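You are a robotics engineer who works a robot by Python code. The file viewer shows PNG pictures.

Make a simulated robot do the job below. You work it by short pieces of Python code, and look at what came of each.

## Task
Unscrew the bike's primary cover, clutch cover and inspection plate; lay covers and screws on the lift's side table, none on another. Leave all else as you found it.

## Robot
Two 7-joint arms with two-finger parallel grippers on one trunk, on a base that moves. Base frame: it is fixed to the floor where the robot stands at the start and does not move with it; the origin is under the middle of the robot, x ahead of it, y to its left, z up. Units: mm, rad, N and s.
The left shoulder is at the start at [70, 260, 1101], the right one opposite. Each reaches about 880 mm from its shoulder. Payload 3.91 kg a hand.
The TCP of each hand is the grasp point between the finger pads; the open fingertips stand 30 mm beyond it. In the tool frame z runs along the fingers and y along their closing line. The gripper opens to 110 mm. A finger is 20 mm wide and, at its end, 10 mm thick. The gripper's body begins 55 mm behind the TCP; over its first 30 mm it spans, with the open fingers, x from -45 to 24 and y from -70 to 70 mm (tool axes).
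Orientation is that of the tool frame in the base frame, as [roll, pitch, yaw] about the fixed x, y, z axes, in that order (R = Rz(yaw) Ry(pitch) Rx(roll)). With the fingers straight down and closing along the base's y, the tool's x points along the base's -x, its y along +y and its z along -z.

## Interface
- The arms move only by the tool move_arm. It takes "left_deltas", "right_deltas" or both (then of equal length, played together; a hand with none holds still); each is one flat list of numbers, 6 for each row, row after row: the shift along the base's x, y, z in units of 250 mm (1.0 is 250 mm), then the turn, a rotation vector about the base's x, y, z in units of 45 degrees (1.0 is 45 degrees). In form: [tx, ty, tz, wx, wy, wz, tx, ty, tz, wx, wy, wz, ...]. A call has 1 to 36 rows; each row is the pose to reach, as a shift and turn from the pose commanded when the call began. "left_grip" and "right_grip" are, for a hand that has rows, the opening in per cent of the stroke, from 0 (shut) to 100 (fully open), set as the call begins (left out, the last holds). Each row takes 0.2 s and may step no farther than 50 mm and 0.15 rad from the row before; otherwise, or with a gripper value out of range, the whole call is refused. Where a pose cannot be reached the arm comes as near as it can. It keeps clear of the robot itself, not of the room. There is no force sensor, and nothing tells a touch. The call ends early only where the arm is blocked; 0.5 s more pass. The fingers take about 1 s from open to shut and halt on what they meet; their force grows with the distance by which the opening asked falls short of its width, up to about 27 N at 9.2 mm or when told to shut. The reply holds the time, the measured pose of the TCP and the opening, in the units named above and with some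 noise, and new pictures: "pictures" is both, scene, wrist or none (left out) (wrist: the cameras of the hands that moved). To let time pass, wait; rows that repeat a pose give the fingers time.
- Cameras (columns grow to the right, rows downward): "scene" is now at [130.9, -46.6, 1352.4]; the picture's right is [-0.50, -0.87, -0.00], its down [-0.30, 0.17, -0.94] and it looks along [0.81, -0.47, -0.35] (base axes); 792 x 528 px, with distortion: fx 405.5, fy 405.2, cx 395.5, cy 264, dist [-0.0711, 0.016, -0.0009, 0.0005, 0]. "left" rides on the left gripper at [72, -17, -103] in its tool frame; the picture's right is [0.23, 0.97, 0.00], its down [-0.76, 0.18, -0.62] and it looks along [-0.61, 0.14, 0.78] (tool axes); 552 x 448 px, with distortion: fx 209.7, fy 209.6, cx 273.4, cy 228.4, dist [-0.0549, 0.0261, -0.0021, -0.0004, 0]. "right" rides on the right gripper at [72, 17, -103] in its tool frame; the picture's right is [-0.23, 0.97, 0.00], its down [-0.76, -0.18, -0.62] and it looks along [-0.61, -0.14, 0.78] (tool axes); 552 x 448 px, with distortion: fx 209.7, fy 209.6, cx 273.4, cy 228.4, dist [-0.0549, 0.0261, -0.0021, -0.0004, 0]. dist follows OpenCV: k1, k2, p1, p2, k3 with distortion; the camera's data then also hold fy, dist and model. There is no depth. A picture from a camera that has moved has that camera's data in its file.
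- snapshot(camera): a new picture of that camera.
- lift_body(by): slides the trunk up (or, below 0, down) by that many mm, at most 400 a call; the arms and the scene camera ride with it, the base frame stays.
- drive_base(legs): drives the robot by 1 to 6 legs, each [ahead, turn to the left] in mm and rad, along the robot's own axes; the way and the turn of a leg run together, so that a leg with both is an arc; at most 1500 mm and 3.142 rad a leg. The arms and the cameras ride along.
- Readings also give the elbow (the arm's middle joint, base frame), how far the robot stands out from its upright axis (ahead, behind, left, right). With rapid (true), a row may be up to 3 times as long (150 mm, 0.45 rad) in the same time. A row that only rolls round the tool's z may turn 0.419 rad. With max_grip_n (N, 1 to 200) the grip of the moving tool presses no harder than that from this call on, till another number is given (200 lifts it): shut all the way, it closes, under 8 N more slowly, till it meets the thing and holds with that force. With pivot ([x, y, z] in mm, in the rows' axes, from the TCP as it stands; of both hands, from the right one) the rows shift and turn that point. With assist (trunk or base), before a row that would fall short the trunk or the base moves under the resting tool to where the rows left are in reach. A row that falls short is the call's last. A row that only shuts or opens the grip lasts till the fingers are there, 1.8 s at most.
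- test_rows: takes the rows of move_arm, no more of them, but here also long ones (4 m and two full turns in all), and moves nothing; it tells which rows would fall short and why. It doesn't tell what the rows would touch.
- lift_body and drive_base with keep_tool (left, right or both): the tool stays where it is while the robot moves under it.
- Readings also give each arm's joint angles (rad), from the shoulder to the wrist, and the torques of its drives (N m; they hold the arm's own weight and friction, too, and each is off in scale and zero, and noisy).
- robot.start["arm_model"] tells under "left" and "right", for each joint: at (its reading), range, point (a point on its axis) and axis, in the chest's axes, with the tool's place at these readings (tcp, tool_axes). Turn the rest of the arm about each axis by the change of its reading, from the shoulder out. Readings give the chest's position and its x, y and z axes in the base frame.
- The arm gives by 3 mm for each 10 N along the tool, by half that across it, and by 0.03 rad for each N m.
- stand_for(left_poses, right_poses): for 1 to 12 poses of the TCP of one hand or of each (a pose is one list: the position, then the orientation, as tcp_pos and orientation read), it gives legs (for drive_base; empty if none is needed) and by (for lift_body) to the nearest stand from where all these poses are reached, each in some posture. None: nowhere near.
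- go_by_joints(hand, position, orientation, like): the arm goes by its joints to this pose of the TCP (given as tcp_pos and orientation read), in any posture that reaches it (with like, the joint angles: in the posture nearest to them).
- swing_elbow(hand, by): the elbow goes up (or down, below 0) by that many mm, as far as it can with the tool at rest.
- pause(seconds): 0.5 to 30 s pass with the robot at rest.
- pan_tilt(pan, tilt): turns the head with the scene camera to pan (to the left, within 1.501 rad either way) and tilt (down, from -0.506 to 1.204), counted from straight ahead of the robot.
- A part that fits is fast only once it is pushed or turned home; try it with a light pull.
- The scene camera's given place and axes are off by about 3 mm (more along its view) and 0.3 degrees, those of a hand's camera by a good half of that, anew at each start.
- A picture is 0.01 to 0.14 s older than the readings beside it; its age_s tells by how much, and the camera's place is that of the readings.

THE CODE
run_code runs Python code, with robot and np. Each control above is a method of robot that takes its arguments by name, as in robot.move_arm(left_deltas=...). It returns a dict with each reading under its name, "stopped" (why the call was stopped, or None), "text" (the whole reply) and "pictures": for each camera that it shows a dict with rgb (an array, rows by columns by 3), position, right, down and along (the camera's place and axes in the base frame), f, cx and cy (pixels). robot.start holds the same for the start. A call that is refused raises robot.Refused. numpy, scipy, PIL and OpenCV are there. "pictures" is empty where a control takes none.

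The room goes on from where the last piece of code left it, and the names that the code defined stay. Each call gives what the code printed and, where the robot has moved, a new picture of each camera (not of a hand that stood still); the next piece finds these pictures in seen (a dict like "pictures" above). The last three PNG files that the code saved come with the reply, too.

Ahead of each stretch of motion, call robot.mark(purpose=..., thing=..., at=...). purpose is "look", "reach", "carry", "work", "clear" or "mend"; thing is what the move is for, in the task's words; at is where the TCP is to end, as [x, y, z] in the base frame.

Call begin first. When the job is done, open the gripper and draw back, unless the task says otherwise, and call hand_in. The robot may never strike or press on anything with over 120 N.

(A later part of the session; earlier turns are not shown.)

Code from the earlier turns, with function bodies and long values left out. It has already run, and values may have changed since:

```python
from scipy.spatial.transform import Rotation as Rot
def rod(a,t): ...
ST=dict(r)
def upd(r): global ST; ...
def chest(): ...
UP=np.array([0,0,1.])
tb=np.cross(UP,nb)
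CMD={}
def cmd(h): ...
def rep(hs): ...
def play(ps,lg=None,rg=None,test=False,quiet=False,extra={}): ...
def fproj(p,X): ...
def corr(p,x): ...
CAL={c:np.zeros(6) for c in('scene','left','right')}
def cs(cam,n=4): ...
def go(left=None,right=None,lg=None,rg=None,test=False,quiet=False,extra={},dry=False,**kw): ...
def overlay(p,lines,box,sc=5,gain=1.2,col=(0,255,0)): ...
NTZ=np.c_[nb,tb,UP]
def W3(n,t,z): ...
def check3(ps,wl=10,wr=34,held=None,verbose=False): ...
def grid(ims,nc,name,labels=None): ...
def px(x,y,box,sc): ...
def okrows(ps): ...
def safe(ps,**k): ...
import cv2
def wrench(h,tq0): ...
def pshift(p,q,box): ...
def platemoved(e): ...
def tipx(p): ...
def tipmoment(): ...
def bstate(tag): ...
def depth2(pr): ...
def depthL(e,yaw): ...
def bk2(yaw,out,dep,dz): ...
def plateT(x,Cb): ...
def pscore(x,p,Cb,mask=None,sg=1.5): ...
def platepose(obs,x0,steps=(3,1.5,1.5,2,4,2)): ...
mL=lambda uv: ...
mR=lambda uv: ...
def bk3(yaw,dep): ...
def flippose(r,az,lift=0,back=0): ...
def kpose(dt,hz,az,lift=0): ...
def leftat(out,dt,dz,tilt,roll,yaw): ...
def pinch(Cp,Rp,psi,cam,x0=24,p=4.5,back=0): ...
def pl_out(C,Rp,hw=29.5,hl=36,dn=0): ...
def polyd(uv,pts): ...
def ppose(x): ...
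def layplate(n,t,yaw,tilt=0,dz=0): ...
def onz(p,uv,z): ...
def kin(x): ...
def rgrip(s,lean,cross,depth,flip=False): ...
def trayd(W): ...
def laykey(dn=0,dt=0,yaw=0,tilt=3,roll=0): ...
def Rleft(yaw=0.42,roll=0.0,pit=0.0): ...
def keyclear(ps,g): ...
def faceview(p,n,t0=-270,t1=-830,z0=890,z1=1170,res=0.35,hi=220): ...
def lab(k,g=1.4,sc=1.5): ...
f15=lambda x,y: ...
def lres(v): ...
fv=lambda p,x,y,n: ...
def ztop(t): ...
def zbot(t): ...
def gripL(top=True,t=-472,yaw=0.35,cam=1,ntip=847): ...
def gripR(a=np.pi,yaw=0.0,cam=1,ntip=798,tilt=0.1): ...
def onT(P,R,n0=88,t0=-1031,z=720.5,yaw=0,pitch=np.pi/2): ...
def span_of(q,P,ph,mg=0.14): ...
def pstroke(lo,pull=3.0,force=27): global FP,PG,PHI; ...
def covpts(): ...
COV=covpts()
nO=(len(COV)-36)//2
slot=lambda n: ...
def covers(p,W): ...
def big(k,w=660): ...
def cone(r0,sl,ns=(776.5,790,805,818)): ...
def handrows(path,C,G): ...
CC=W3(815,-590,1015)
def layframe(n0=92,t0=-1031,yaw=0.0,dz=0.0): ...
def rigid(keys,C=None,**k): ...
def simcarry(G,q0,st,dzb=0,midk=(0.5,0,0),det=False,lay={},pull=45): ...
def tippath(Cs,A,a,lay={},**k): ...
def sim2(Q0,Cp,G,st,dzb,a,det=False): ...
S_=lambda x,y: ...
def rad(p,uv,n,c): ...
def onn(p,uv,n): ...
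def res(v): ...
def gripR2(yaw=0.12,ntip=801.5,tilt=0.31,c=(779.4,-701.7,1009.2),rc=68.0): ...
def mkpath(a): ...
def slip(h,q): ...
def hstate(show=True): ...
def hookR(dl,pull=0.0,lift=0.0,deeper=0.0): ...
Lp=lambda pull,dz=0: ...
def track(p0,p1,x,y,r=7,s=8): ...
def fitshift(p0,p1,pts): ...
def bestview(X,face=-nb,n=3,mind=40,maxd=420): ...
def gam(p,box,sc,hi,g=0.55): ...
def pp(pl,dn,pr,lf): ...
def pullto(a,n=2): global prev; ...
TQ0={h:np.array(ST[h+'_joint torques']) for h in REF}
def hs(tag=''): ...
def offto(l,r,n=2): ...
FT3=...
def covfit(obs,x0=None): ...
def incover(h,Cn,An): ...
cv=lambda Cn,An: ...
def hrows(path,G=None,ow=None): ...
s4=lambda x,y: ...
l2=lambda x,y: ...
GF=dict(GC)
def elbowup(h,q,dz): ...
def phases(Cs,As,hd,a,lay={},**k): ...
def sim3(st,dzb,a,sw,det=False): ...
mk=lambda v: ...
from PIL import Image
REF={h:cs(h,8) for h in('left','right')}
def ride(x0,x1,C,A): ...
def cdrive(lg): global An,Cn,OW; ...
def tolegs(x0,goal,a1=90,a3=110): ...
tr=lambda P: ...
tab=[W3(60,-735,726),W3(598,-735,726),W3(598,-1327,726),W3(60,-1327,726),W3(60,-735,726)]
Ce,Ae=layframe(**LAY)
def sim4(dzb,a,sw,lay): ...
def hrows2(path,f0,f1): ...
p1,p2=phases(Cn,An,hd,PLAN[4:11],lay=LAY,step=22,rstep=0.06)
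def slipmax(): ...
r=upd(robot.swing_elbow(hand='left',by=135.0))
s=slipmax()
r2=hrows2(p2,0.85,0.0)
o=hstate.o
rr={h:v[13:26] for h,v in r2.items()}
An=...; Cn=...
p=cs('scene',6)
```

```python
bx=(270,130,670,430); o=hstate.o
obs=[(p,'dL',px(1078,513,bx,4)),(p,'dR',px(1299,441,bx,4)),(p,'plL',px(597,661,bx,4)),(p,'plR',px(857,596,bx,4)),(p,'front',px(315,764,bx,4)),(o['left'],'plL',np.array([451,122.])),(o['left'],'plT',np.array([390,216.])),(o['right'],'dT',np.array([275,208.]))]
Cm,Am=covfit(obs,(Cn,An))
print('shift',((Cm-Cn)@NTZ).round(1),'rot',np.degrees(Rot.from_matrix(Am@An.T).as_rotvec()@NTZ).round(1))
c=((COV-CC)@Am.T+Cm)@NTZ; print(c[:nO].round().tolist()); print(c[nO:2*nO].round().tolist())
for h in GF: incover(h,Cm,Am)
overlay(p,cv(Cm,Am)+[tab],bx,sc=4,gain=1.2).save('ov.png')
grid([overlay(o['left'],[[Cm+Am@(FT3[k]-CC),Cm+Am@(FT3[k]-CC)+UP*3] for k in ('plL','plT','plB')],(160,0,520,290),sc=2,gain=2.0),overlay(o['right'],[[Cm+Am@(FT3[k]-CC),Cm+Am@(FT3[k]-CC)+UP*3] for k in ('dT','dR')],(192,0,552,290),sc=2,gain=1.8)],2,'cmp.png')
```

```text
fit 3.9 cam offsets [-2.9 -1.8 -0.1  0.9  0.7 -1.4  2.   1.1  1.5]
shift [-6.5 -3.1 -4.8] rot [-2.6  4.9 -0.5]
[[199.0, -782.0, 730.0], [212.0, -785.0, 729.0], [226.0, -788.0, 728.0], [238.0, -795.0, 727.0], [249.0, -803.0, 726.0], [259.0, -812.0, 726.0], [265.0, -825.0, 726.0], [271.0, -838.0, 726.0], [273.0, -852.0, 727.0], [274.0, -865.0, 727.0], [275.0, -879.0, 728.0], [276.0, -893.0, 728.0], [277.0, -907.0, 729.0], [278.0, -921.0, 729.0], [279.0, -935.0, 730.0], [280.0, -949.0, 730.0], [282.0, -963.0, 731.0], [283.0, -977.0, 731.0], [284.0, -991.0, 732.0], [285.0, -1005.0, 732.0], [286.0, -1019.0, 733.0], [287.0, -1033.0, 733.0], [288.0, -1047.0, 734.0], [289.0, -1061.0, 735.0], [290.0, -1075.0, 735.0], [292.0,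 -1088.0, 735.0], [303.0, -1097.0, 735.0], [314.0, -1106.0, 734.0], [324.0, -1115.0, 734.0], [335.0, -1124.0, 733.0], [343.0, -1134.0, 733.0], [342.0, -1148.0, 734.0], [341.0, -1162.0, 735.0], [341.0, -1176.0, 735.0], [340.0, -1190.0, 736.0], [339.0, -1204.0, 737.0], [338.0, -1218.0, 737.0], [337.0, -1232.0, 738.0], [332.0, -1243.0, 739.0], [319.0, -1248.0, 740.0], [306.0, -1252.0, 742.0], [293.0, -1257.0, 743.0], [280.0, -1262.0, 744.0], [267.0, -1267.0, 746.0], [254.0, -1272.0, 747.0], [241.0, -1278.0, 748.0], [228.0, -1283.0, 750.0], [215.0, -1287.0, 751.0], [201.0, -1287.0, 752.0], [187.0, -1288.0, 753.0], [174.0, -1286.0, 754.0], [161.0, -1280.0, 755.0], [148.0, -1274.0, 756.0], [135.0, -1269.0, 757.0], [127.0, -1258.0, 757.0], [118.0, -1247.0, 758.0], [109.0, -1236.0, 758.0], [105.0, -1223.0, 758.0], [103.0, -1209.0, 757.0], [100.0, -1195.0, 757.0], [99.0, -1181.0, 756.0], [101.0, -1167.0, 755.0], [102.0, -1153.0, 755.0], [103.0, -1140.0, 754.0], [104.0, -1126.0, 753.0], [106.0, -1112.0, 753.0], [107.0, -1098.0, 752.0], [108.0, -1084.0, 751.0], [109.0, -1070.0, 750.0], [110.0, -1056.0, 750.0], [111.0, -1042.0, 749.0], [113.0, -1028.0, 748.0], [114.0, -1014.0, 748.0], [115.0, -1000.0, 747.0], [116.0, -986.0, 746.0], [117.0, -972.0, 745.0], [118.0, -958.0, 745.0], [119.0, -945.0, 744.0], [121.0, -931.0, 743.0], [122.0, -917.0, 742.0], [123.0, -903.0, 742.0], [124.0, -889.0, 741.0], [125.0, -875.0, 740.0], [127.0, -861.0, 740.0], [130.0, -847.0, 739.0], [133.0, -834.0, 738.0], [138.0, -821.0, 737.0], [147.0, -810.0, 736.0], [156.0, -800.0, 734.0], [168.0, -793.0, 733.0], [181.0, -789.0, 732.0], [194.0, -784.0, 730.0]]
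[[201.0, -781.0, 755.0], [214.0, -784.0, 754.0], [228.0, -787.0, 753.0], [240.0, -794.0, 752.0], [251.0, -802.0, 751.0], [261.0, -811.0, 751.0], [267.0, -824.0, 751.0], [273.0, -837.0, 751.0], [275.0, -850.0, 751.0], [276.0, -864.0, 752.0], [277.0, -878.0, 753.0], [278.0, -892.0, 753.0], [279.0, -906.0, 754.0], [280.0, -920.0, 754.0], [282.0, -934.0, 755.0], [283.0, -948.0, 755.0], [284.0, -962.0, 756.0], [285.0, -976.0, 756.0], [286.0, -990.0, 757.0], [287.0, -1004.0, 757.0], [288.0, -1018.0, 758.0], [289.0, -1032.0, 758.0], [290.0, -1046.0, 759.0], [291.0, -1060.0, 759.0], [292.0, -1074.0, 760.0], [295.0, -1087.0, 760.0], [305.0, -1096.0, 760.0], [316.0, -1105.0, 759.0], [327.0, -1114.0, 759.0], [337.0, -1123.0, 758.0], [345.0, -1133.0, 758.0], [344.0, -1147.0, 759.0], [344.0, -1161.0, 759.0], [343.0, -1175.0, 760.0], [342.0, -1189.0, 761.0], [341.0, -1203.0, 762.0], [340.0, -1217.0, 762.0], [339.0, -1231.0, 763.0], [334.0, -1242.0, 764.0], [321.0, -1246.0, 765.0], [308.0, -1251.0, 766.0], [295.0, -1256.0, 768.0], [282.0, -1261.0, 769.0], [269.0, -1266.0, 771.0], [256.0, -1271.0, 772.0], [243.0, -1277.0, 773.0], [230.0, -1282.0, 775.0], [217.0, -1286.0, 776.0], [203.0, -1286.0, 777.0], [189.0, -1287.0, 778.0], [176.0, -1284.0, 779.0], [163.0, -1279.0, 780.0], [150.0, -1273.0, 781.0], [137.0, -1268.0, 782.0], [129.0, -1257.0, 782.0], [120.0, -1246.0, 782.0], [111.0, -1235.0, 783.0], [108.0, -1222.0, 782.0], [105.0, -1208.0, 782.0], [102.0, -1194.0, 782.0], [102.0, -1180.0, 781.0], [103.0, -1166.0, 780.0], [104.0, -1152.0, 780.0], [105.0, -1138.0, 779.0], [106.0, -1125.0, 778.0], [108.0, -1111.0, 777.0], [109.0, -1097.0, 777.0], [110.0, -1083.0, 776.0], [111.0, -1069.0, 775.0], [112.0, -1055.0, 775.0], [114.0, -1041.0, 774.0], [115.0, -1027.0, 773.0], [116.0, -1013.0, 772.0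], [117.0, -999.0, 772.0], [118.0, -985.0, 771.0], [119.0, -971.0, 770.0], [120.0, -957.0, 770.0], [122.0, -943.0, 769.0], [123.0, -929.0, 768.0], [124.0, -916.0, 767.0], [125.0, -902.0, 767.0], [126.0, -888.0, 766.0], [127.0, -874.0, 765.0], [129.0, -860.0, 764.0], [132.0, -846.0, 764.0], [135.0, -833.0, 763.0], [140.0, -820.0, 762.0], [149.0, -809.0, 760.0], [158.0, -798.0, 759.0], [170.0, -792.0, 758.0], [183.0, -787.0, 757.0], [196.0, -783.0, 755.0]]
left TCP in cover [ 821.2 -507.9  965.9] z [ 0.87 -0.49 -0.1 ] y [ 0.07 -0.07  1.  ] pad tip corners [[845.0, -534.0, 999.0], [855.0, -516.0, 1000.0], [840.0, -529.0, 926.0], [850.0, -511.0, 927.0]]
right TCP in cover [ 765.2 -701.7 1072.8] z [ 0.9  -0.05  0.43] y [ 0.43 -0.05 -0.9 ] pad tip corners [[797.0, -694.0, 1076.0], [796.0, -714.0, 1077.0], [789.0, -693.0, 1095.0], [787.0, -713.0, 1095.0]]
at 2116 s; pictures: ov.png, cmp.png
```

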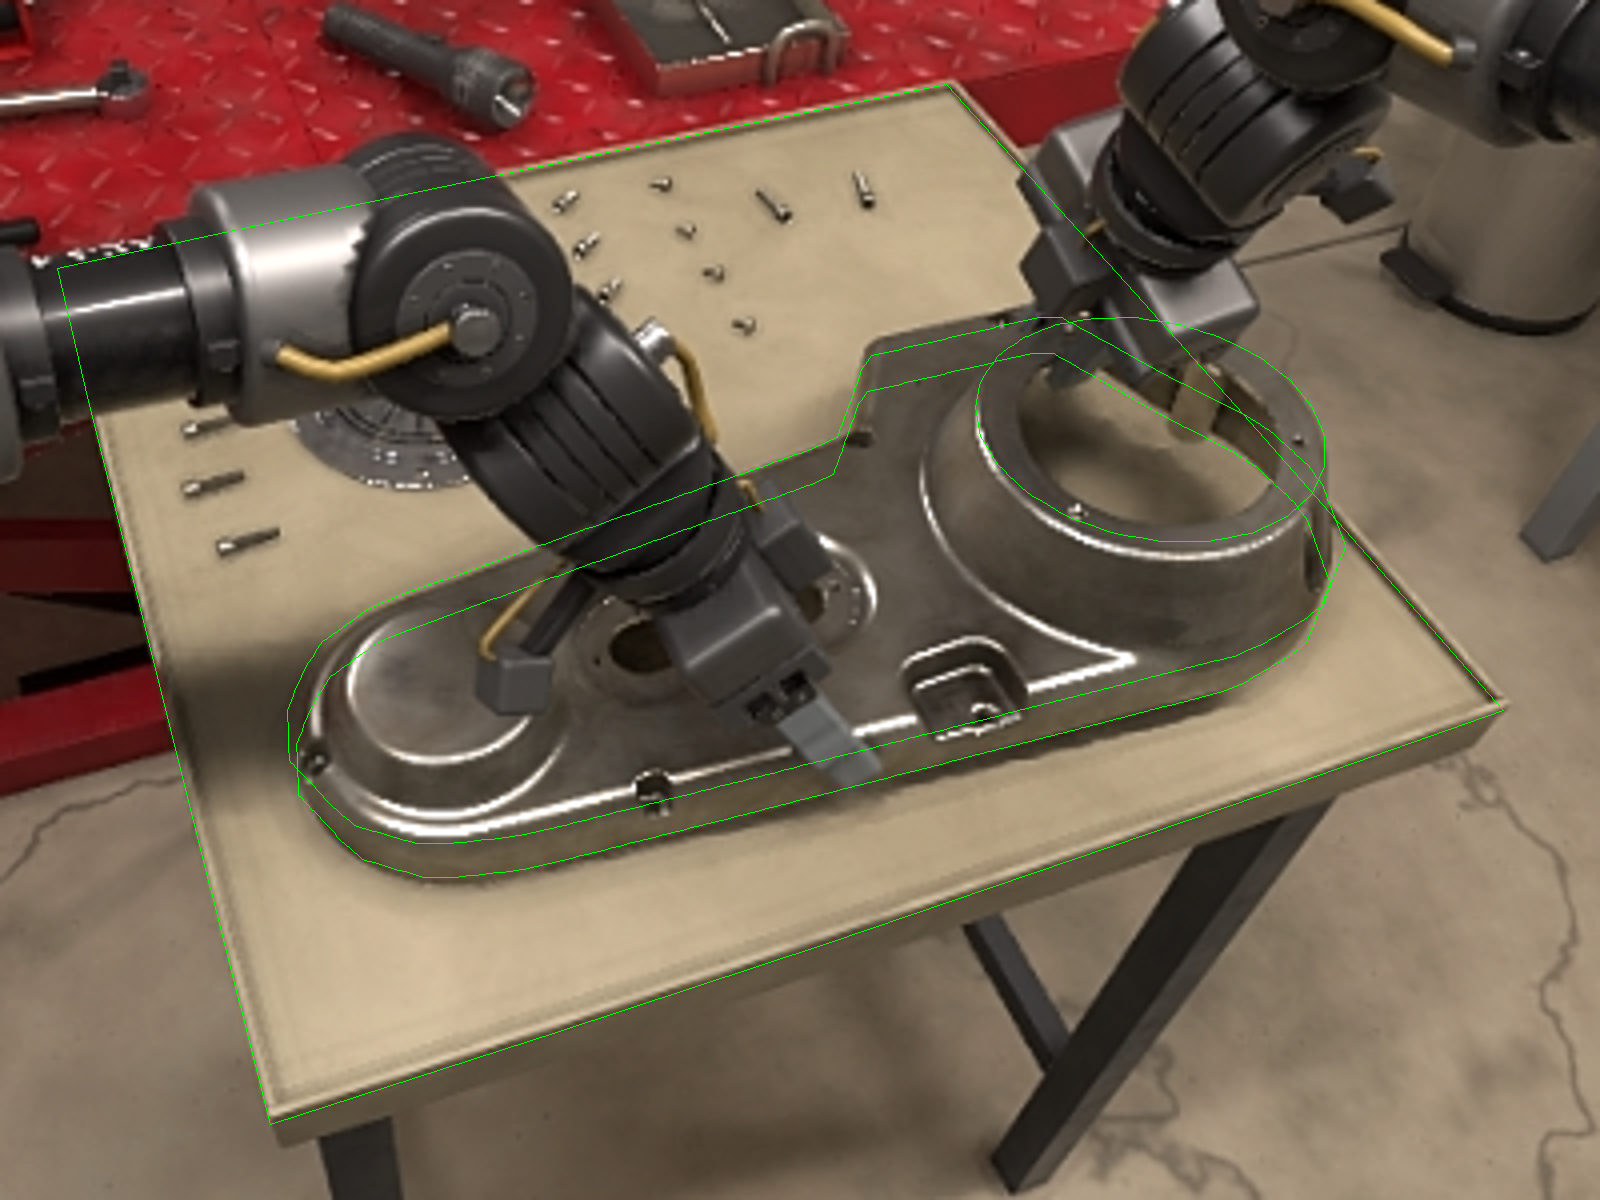

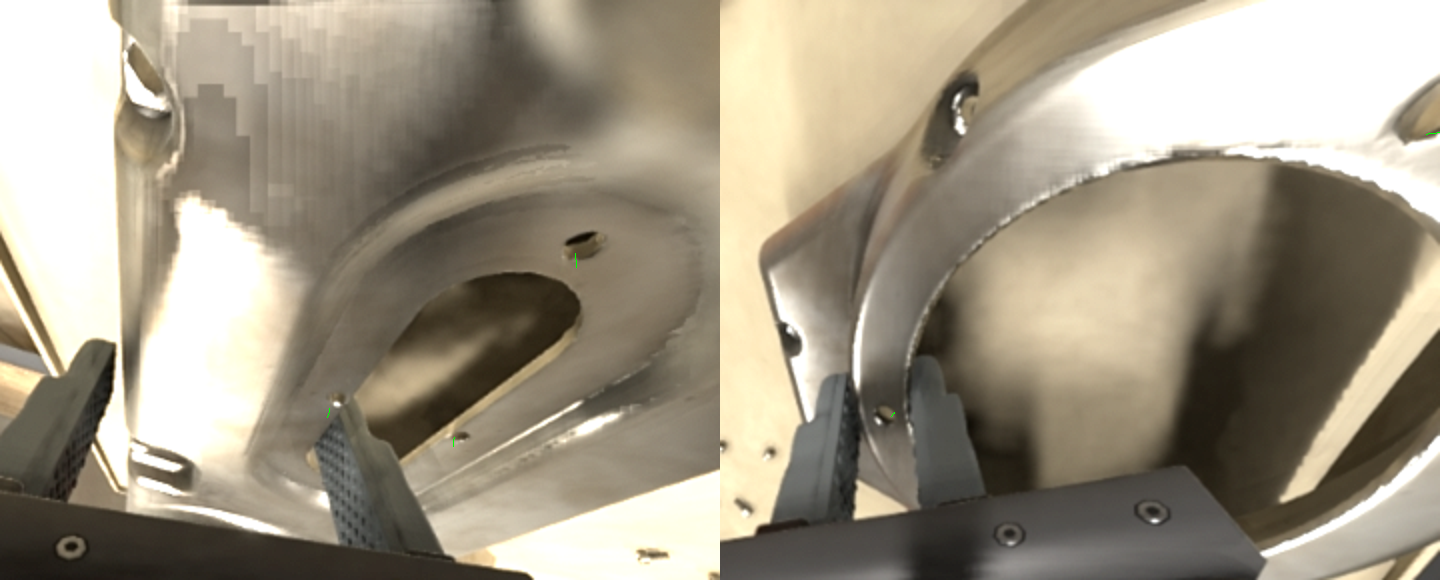

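```python
F0={h:wrench(h,TQ0[h])[0] for h in GF}
ps=go(left=[(cmd('left')[0]-UP*17.5,None)],right=[(cmd('right')[0]-UP*31,None)],dry=True,step=6)
print(len(ps['left']),safe(ps)); rep(['left','right']); hstate()
o=hstate.o; p=cs('scene',6); overlay(p,[tab],bx,sc=4,gain=1.2).save('ov.png')
for h in GF:
    P,R=hstate.A[h]; w=ST[h+'_gripper_width']; print(h,'lowest tip',min(((P+R@[x,s*(w/2+d),30])[2]) for s in(1,-1) for x in(-10,10) for d in (0,10)).round(1))
```

```text
6 True
left t 2117.5 pos [ 256.9 -975.5  758.4] err [-1.  -2.7 -1.8] rot err [-0.001  0.03  -0.002] w 73.0 q [ 1.23  0.12 -1.53  1.28 -0.92 -0.09  1.42]
right t 2117.5 pos [  384.3 -1157.    803.3] err [-2.6 -8.4  0.1] rot err [-0.006  0.011  0.008] w 20.2 q [ 1.47  0.29 -1.7   0.9  -1.06 -0.14  0.14]
  l TCP [ 158.7 -994.4  759.9] lag [-3.6 -1.2 -0.4] F [ 0.  -8.  -1.3] w 73.0 slip [(1.25, 3.25, 0.14), (-5.5, -11.25, 0.35), (12.0, 12.0, 0.1)]
  r TCP [  269.9 -1187.4   805. ] lag [-3.7 -6.7  1.9] F [-4.2  6.4  1.4] w 20.2 slip [(1.5, -1.0, 0.3), (1.0, -0.5, 0.37), (-2.5, 0.75, 0.12)]
left lowest tip 722.1
right lowest tip 769.0
at 2117 s; pictures: scene, right, left, ov.png
```

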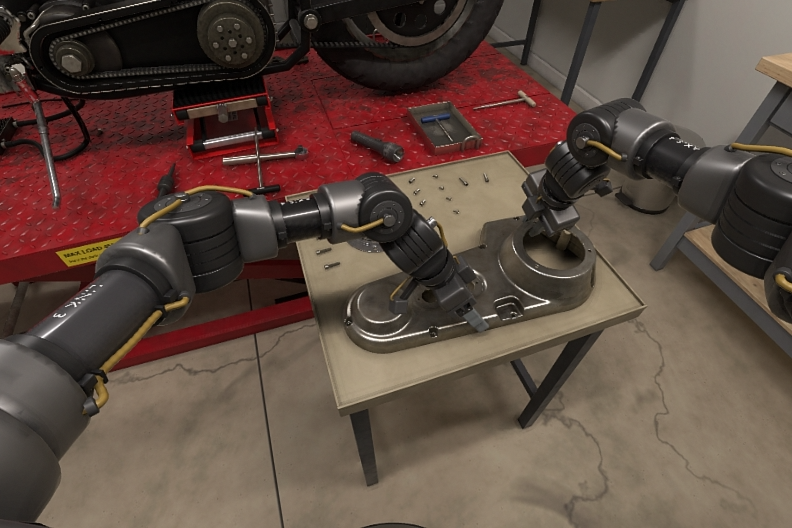

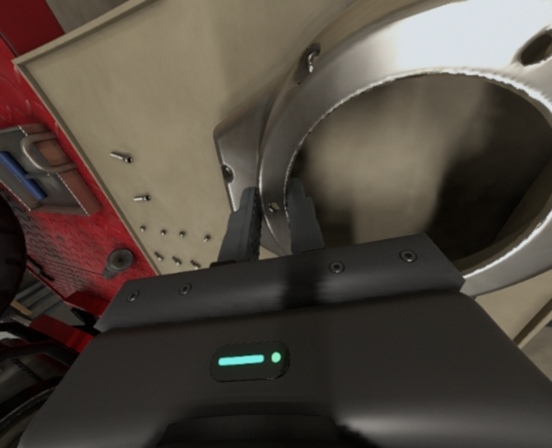

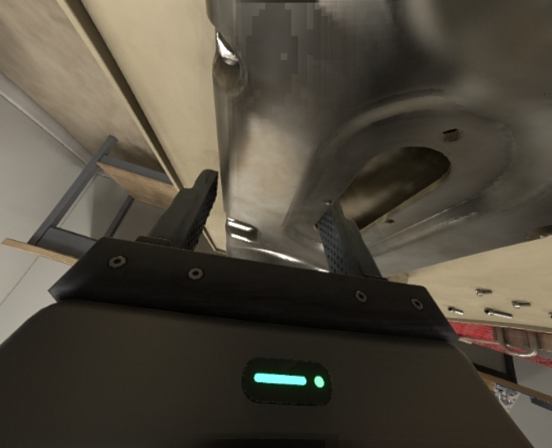

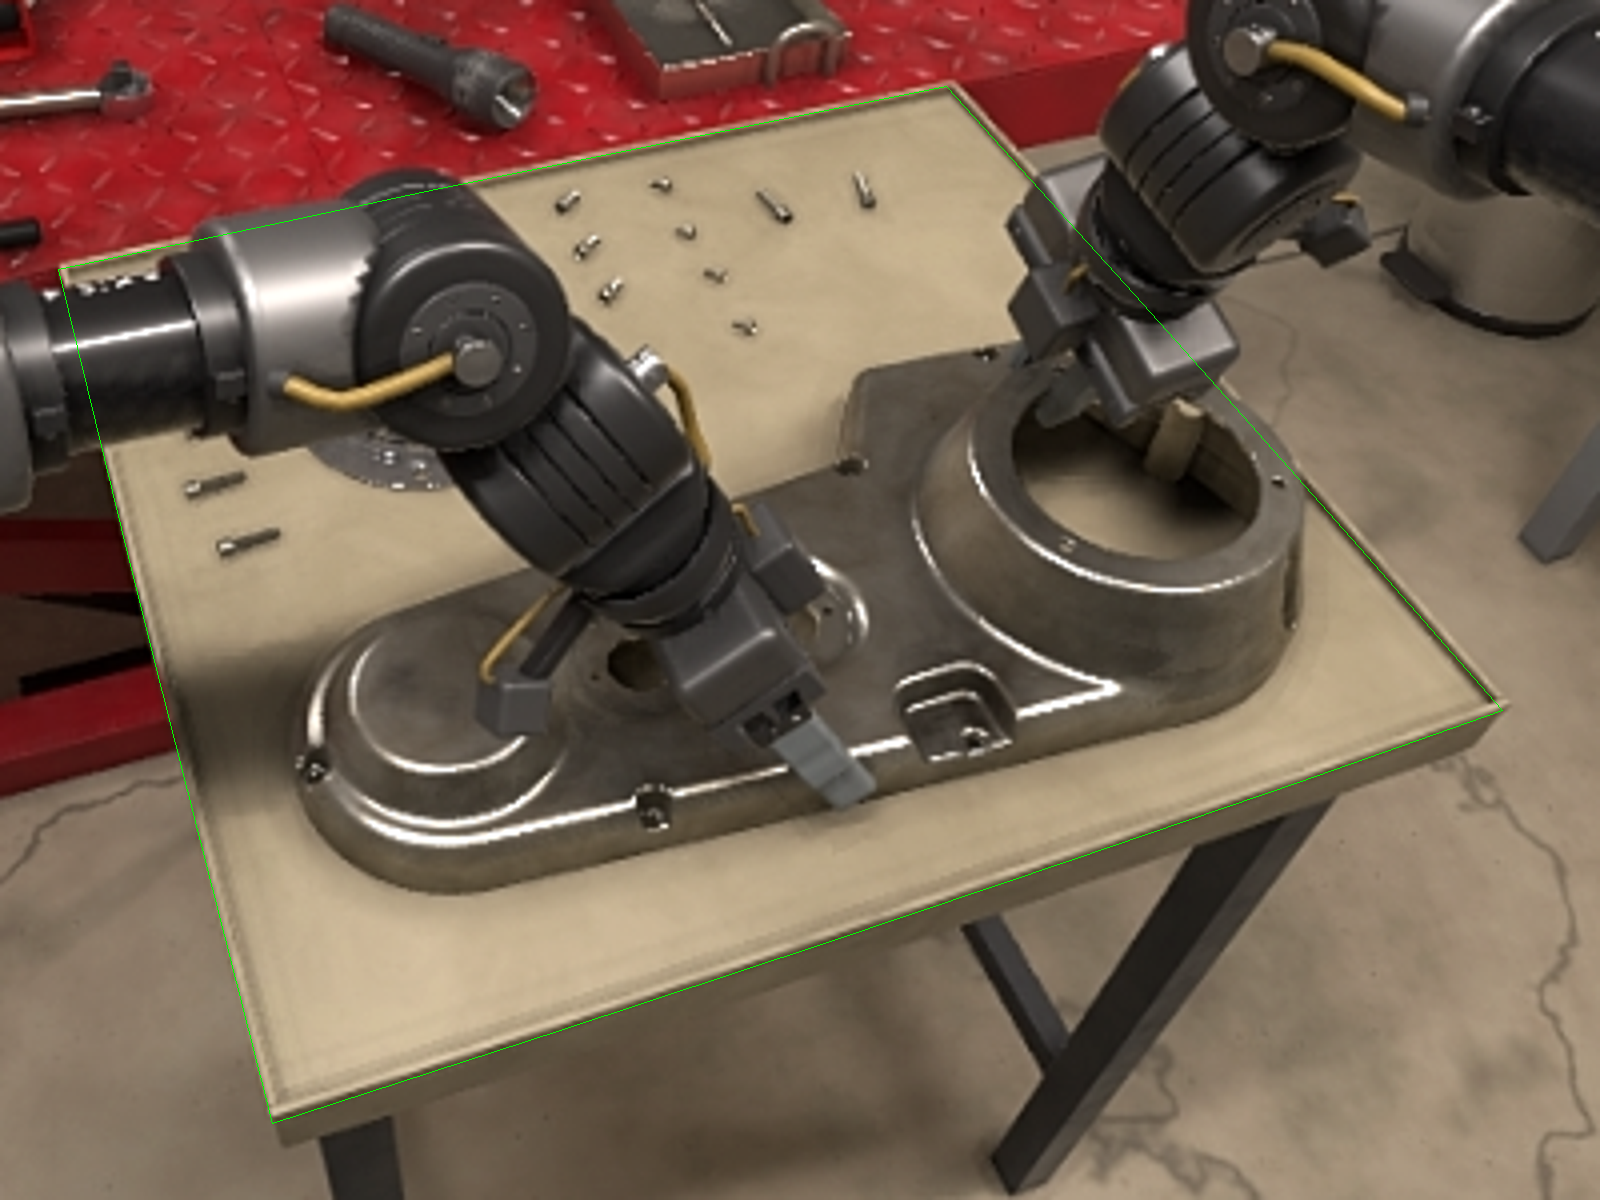

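```python
robot.mark(purpose='clear',thing='primary cover',at=[float(v) for v in cmd('right')[0]-cmd('right')[1][:,2]*60+UP*90])
r=play({h:[cmd(h)] for h in('left','right')},lg=84,rg=34)
hstate(); o=hstate.o
grid([overlay(o['left'],[],(160,80,520,290),sc=2,gain=2.0),overlay(o['right'],[],(160,80,520,290),sc=2,gain=1.8)],2,'cmp.png')
```

```text
left t 2118.9 pos [ 255.4 -976.8  757.6] err [-2.5 -4.  -2.6] rot err [-0.005  0.018 -0.007] w 83.3 q [ 1.23  0.11 -1.54  1.28 -0.91 -0.1   1.41]
right t 2118.9 pos [  384.3 -1156.    798. ] err [-2.6 -7.4 -5.2] rot err [-0.008  0.008  0.018] w 34.1 q [ 1.46  0.29 -1.7   0.9  -1.05 -0.14  0.13]
  l TCP [ 156.7 -996.3  758.4] lag [-5.7 -3.  -1.8] F [ 1.6 -7.5 -5.7] w 83.3 slip [(7.5, 3.5, 0.13), (-8.75, -2.75, 0.3), (11.25, 6.0, 0.05)]
  r TCP [  269.7 -1186.9   799. ] lag [-3.9 -6.2 -4.2] F [-1.  -1.1  2.7] w 34.1 slip [(-7.75, 5.5, 0.35), (-3.75, -0.25, 0.36), (11.0, 7.5, 0.43)]
at 2119 s; pictures: scene, right, left, cmp.png
```

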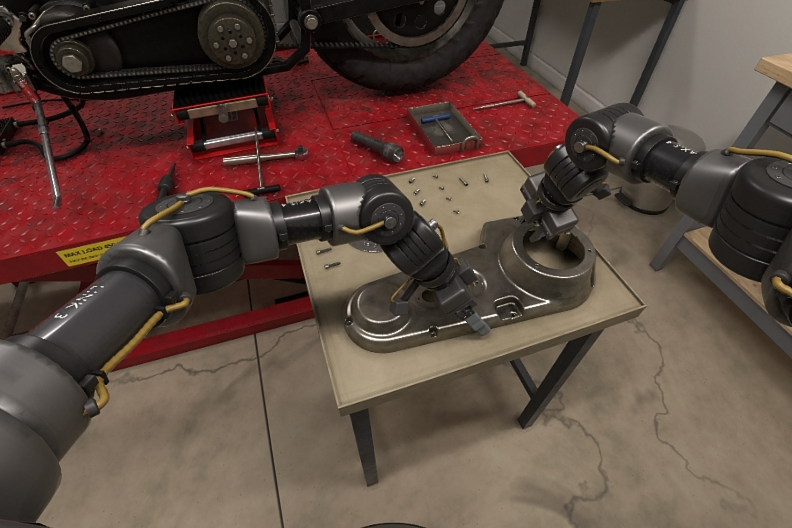

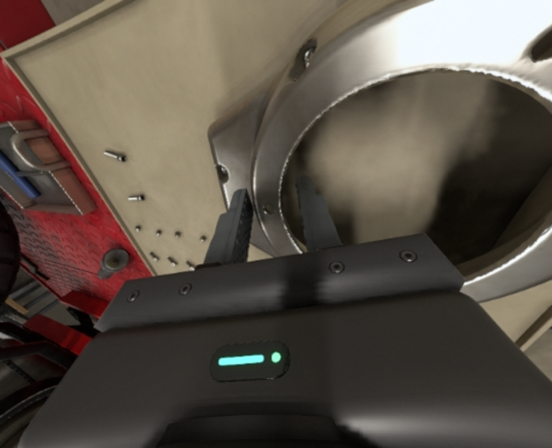

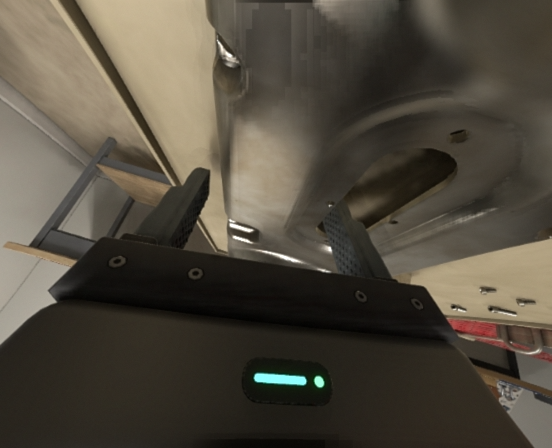

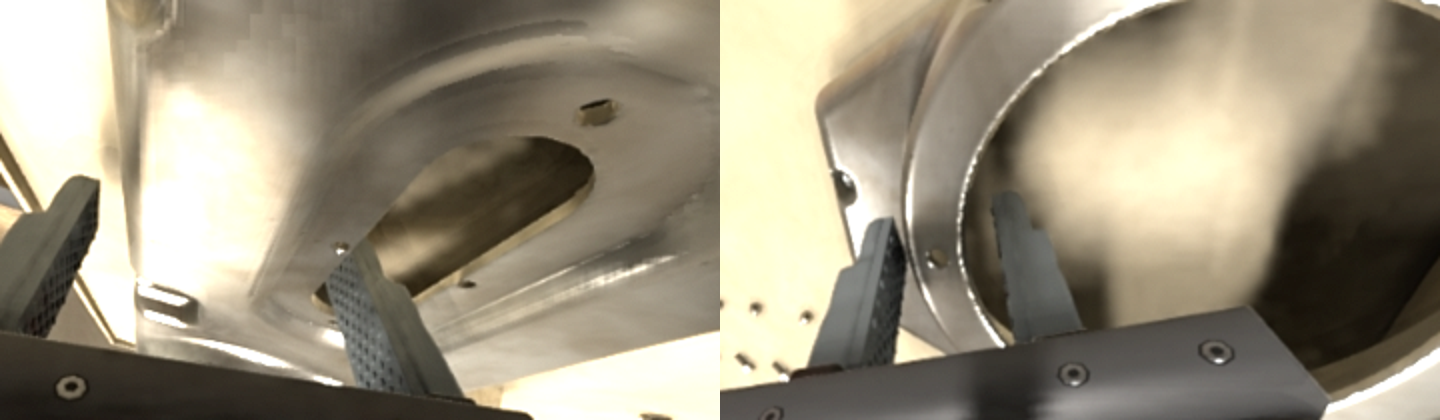

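```python
Pl,Rl=cmd('left'); Pr,Rr=cmd('right')
a=go(left=[(Pl-Rl[:,2]*12+Rl[:,1]*2.5,None),(Pl-Rl[:,2]*62+Rl[:,1]*2.5,None)],right=[(Pr-Rr[:,2]*12-Rr[:,1]*3,None),(Pr-Rr[:,2]*62-Rr[:,1]*3,None)],dry=True,step=14)
EL=(W3(95,-790,985),rod(tb,-0.35)@Rl); ER=(W3(140,-1180,1010),rod(tb,-0.35)@Rr)
old=dict(CMD); CMD['left']=a['left'][-1]; CMD['right']=a['right'][-1]
b=go(left=[(a['left'][-1][0]-Rl[:,2]*45+UP*20,None),EL],right=[(a['right'][-1][0]-Rr[:,2]*45+UP*10,None),ER],dry=True,step=40)
CMD.update(old)
al={h:a[h]+b[h] for h in a}; m=check3(al,wl=100,wr=100,verbose=True); print(okrows(al))
```

```text
rows 13 {'arms': 118.0, 'envL': 3.0, 'envR': 36.0, 'forearms': 139.0, 'furn': 133.0, 'mgL': -0.01, 'mgR': 0.18} qL [ 1.73  0.47 -1.38  2.52 -1.39 -0.24  2.35] qR [ 1.7   0.82 -1.45  1.97 -1.26 -0.38  0.66]
[[118.3   3.4  36.5 138.7 132.7   0.5   0.4]
 [124.2  13.9  48.5 149.2 143.2   0.5   0.4]
 [130.6  25.2  61.  160.4 154.4   0.5   0.3]
 [136.9  35.8  72.9 171.1 165.1   0.5   0.3]
 [142.8  45.6  83.7 180.9 174.9   0.5   0.3]
 [152.6  74.3 105.  209.5 203.5   0.4   0.2]
 [163.2 102.2 126.  237.1 231.1   0.4   0.2]
 [184.4 126.6 144.5 259.9 253.9   0.3   0.2]
 [210.3 150.4 160.2 281.  275.    0.3   0.2]
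 [236.6 168.  175.7 301.4 295.4   0.2   0.2]
 [262.2 184.  190.8 320.5 314.5   0.2   0.2]
 [286.5 199.2 205.3 337.9 332.5   0.1   0.2]
 [309.9 213.8 219.3 354.1 350.6  -0.    0.2]]
True
at 2119 s; pictures: scene
```

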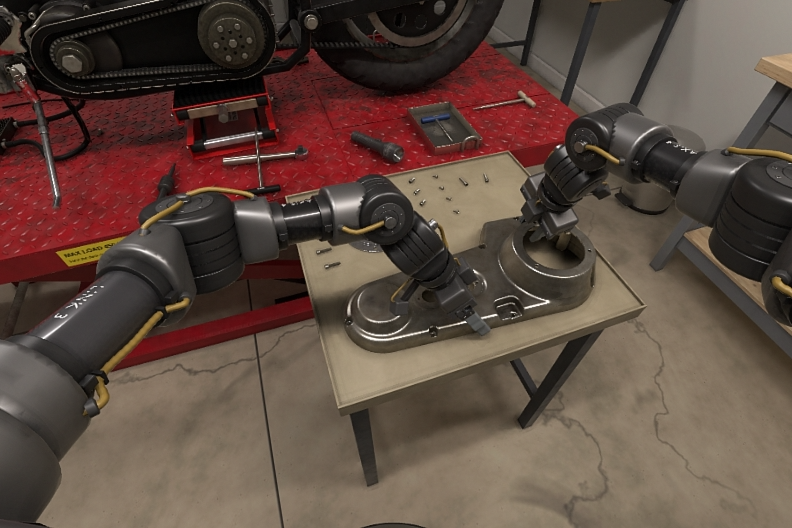

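```python
def trial(EL,ER):
    old=dict(CMD); CMD['left']=a['left'][-1]; CMD['right']=a['right'][-1]
    try: b=go(left=[(a['left'][-1][0]-Rl[:,2]*40+UP*25,None),EL],right=[(a['right'][-1][0]-Rr[:,2]*35+UP*10,None),ER],dry=True,step=40)
    finally: CMD.update(old)
    check3({h:a[h]+b[h] for h in a},wl=100,wr=100); return b
for EL,ER in [((W3(220,-640,920),rod(UP,0.3)@rod(tb,-0.5)@Rl),(W3(190,-1270,950),rod(tb,-0.4)@Rr)),((W3(240,-620,900),rod(UP,0.5)@rod(tb,-0.7)@Rl),(W3(170,-1290,930),rod(UP,-0.2)@rod(tb,-0.5)@Rr)),((W3(260,-620,920),rod(tb,-0.7)@Rl),(W3(170,-1290,930),rod(UP,0.2)@rod(tb,-0.6)@Rr))]:
    trial(EL,ER)
```

```text
rows 15 {'arms': 118.0, 'envL': 3.0, 'envR': 36.0, 'forearms': 139.0, 'furn': 133.0, 'mgL': 0.03, 'mgR': 0.23} qL [ 1.52  1.   -1.44  2.48 -1.33 -0.51  1.95] qR [ 1.55  0.86 -1.51  1.62 -0.91 -0.34  0.2 ]
rows 16 {'arms': 118.0, 'envL': 3.0, 'envR': 36.0, 'forearms': 139.0, 'furn': 133.0, 'mgL': -0.01, 'mgR': 0.22} qL [ 1.77  0.77 -1.98  2.52 -1.46 -0.86  2.47] qR [ 1.48  0.92 -1.53  1.73 -0.8  -0.57  0.33]
rows 16 {'arms': 118.0, 'envL': 3.0, 'envR': 36.0, 'forearms': 139.0, 'furn': 133.0, 'mgL': 0.17, 'mgR': 0.23} qL [ 1.38  1.21 -1.38  2.35 -0.99 -0.47  1.15] qR [ 1.38  1.02 -1.48  1.65 -0.53 -0.15 -0.14]
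at 2119 s; pictures: none, as the robot has not moved
```

```python
EL,ER=(W3(275,-620,920),rod(tb,-0.7)@Rl),(W3(170,-1290,930),rod(UP,0.2)@rod(tb,-0.6)@Rr)
b=trial(EL,ER)
robot.mark(purpose='clear',thing='primary cover',at=[float(v) for v in ER[0]])
if okrows({h:a[h]+b[h] for h in a}) and safe(a):
    print([wrench(h,TQ0[h])[0] for h in GF])
    safe(b,lg=110,rg=110)
rep(['left','right'])
p=cs('scene',12); overlay(p,[],(270,130,670,430),sc=4,gain=1.2).save('ov.png')
```

```text
rows 16 {'arms': 118.0, 'envL': 3.0, 'envR': 36.0, 'forearms': 139.0, 'furn': 133.0, 'mgL': 0.22, 'mgR': 0.23} qL [ 1.38  1.2  -1.38  2.29 -0.97 -0.44  1.1 ] qR [ 1.38  1.02 -1.48  1.65 -0.53 -0.15 -0.14]
[array([ 1.8, -4.4, -2.7]), array([-0.8, -1.1,  2.4])]
left t 2123.9 pos [ 332.2 -593.6  915.2] err [-1.7 -3.2 -4.8] rot err [-0.001  0.02  -0.006] w 109.6 q [ 1.38  1.19 -1.38  2.29 -0.97 -0.43  1.11]
right t 2123.9 pos [  291.1 -1273.6   924.6] err [-3.3 -6.2 -5.4] rot err [-0.019  0.008  0.015] w 109.8 q [ 1.4   1.03 -1.5   1.63 -0.53 -0.13 -0.16]
at 2124 s; pictures: scene, right, left, ov.png
```

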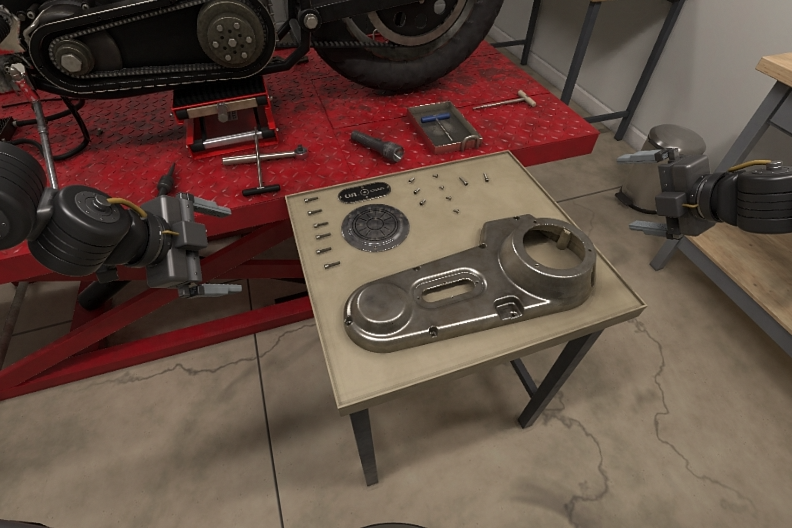

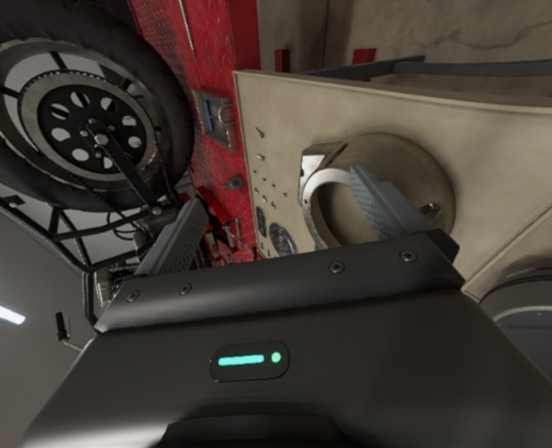

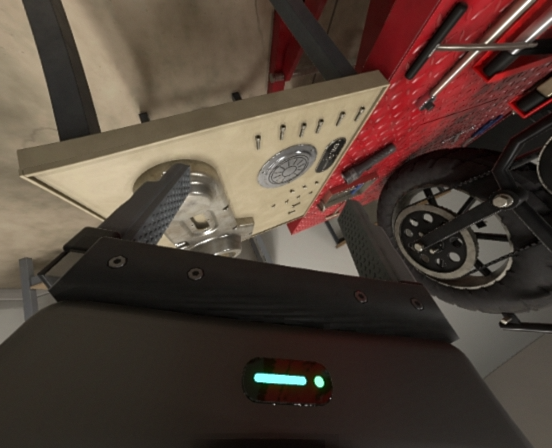

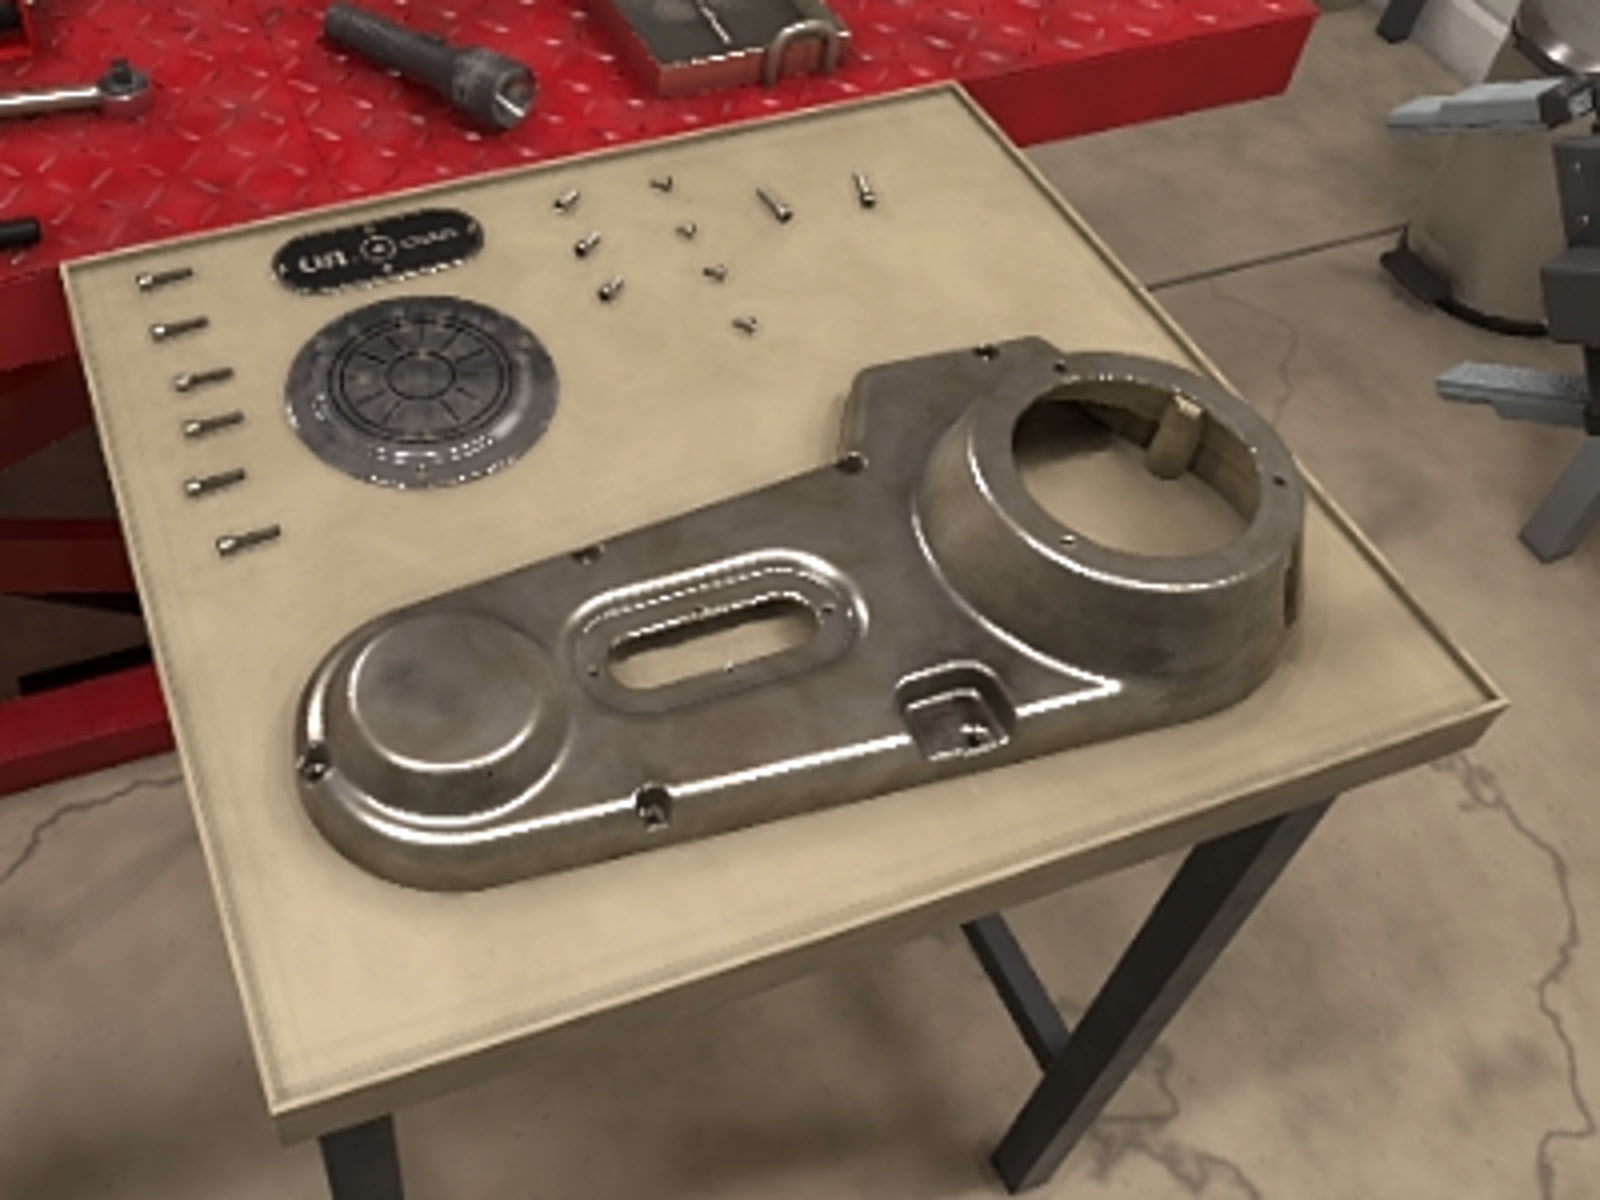

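```python
s0=robot.start['pictures']['scene']; 
try: s0c=corr(s0,CAL['scene'])
except Exception as e: print(e); s0c=s0
zd=728
nn,tt=np.meshgrid(np.arange(1250,40,-1.5),np.arange(100,-1750,-1.5),indexing='ij')
W=np.stack([nn,tt,np.full_like(nn,zd)],-1).reshape(-1,3)@NTZ.T
def top(q):
    uv=fproj(q,W).reshape(*nn.shape,2).astype(np.float32); return Image.fromarray(np.clip(cv2.remap(np.asarray(q['rgb'],np.float32),uv[...,0],uv[...,1],cv2.INTER_CUBIC)*1.3,0,255).astype(np.uint8))
grid([top(s0c),top(p)],1,'deck.png',labels=['start','now'])
Image.fromarray(np.asarray(s0['rgb'],np.uint8)).resize((1584,1056)).save('start.png')
```

```text
at 2124 s; pictures: deck.png, start.png
```

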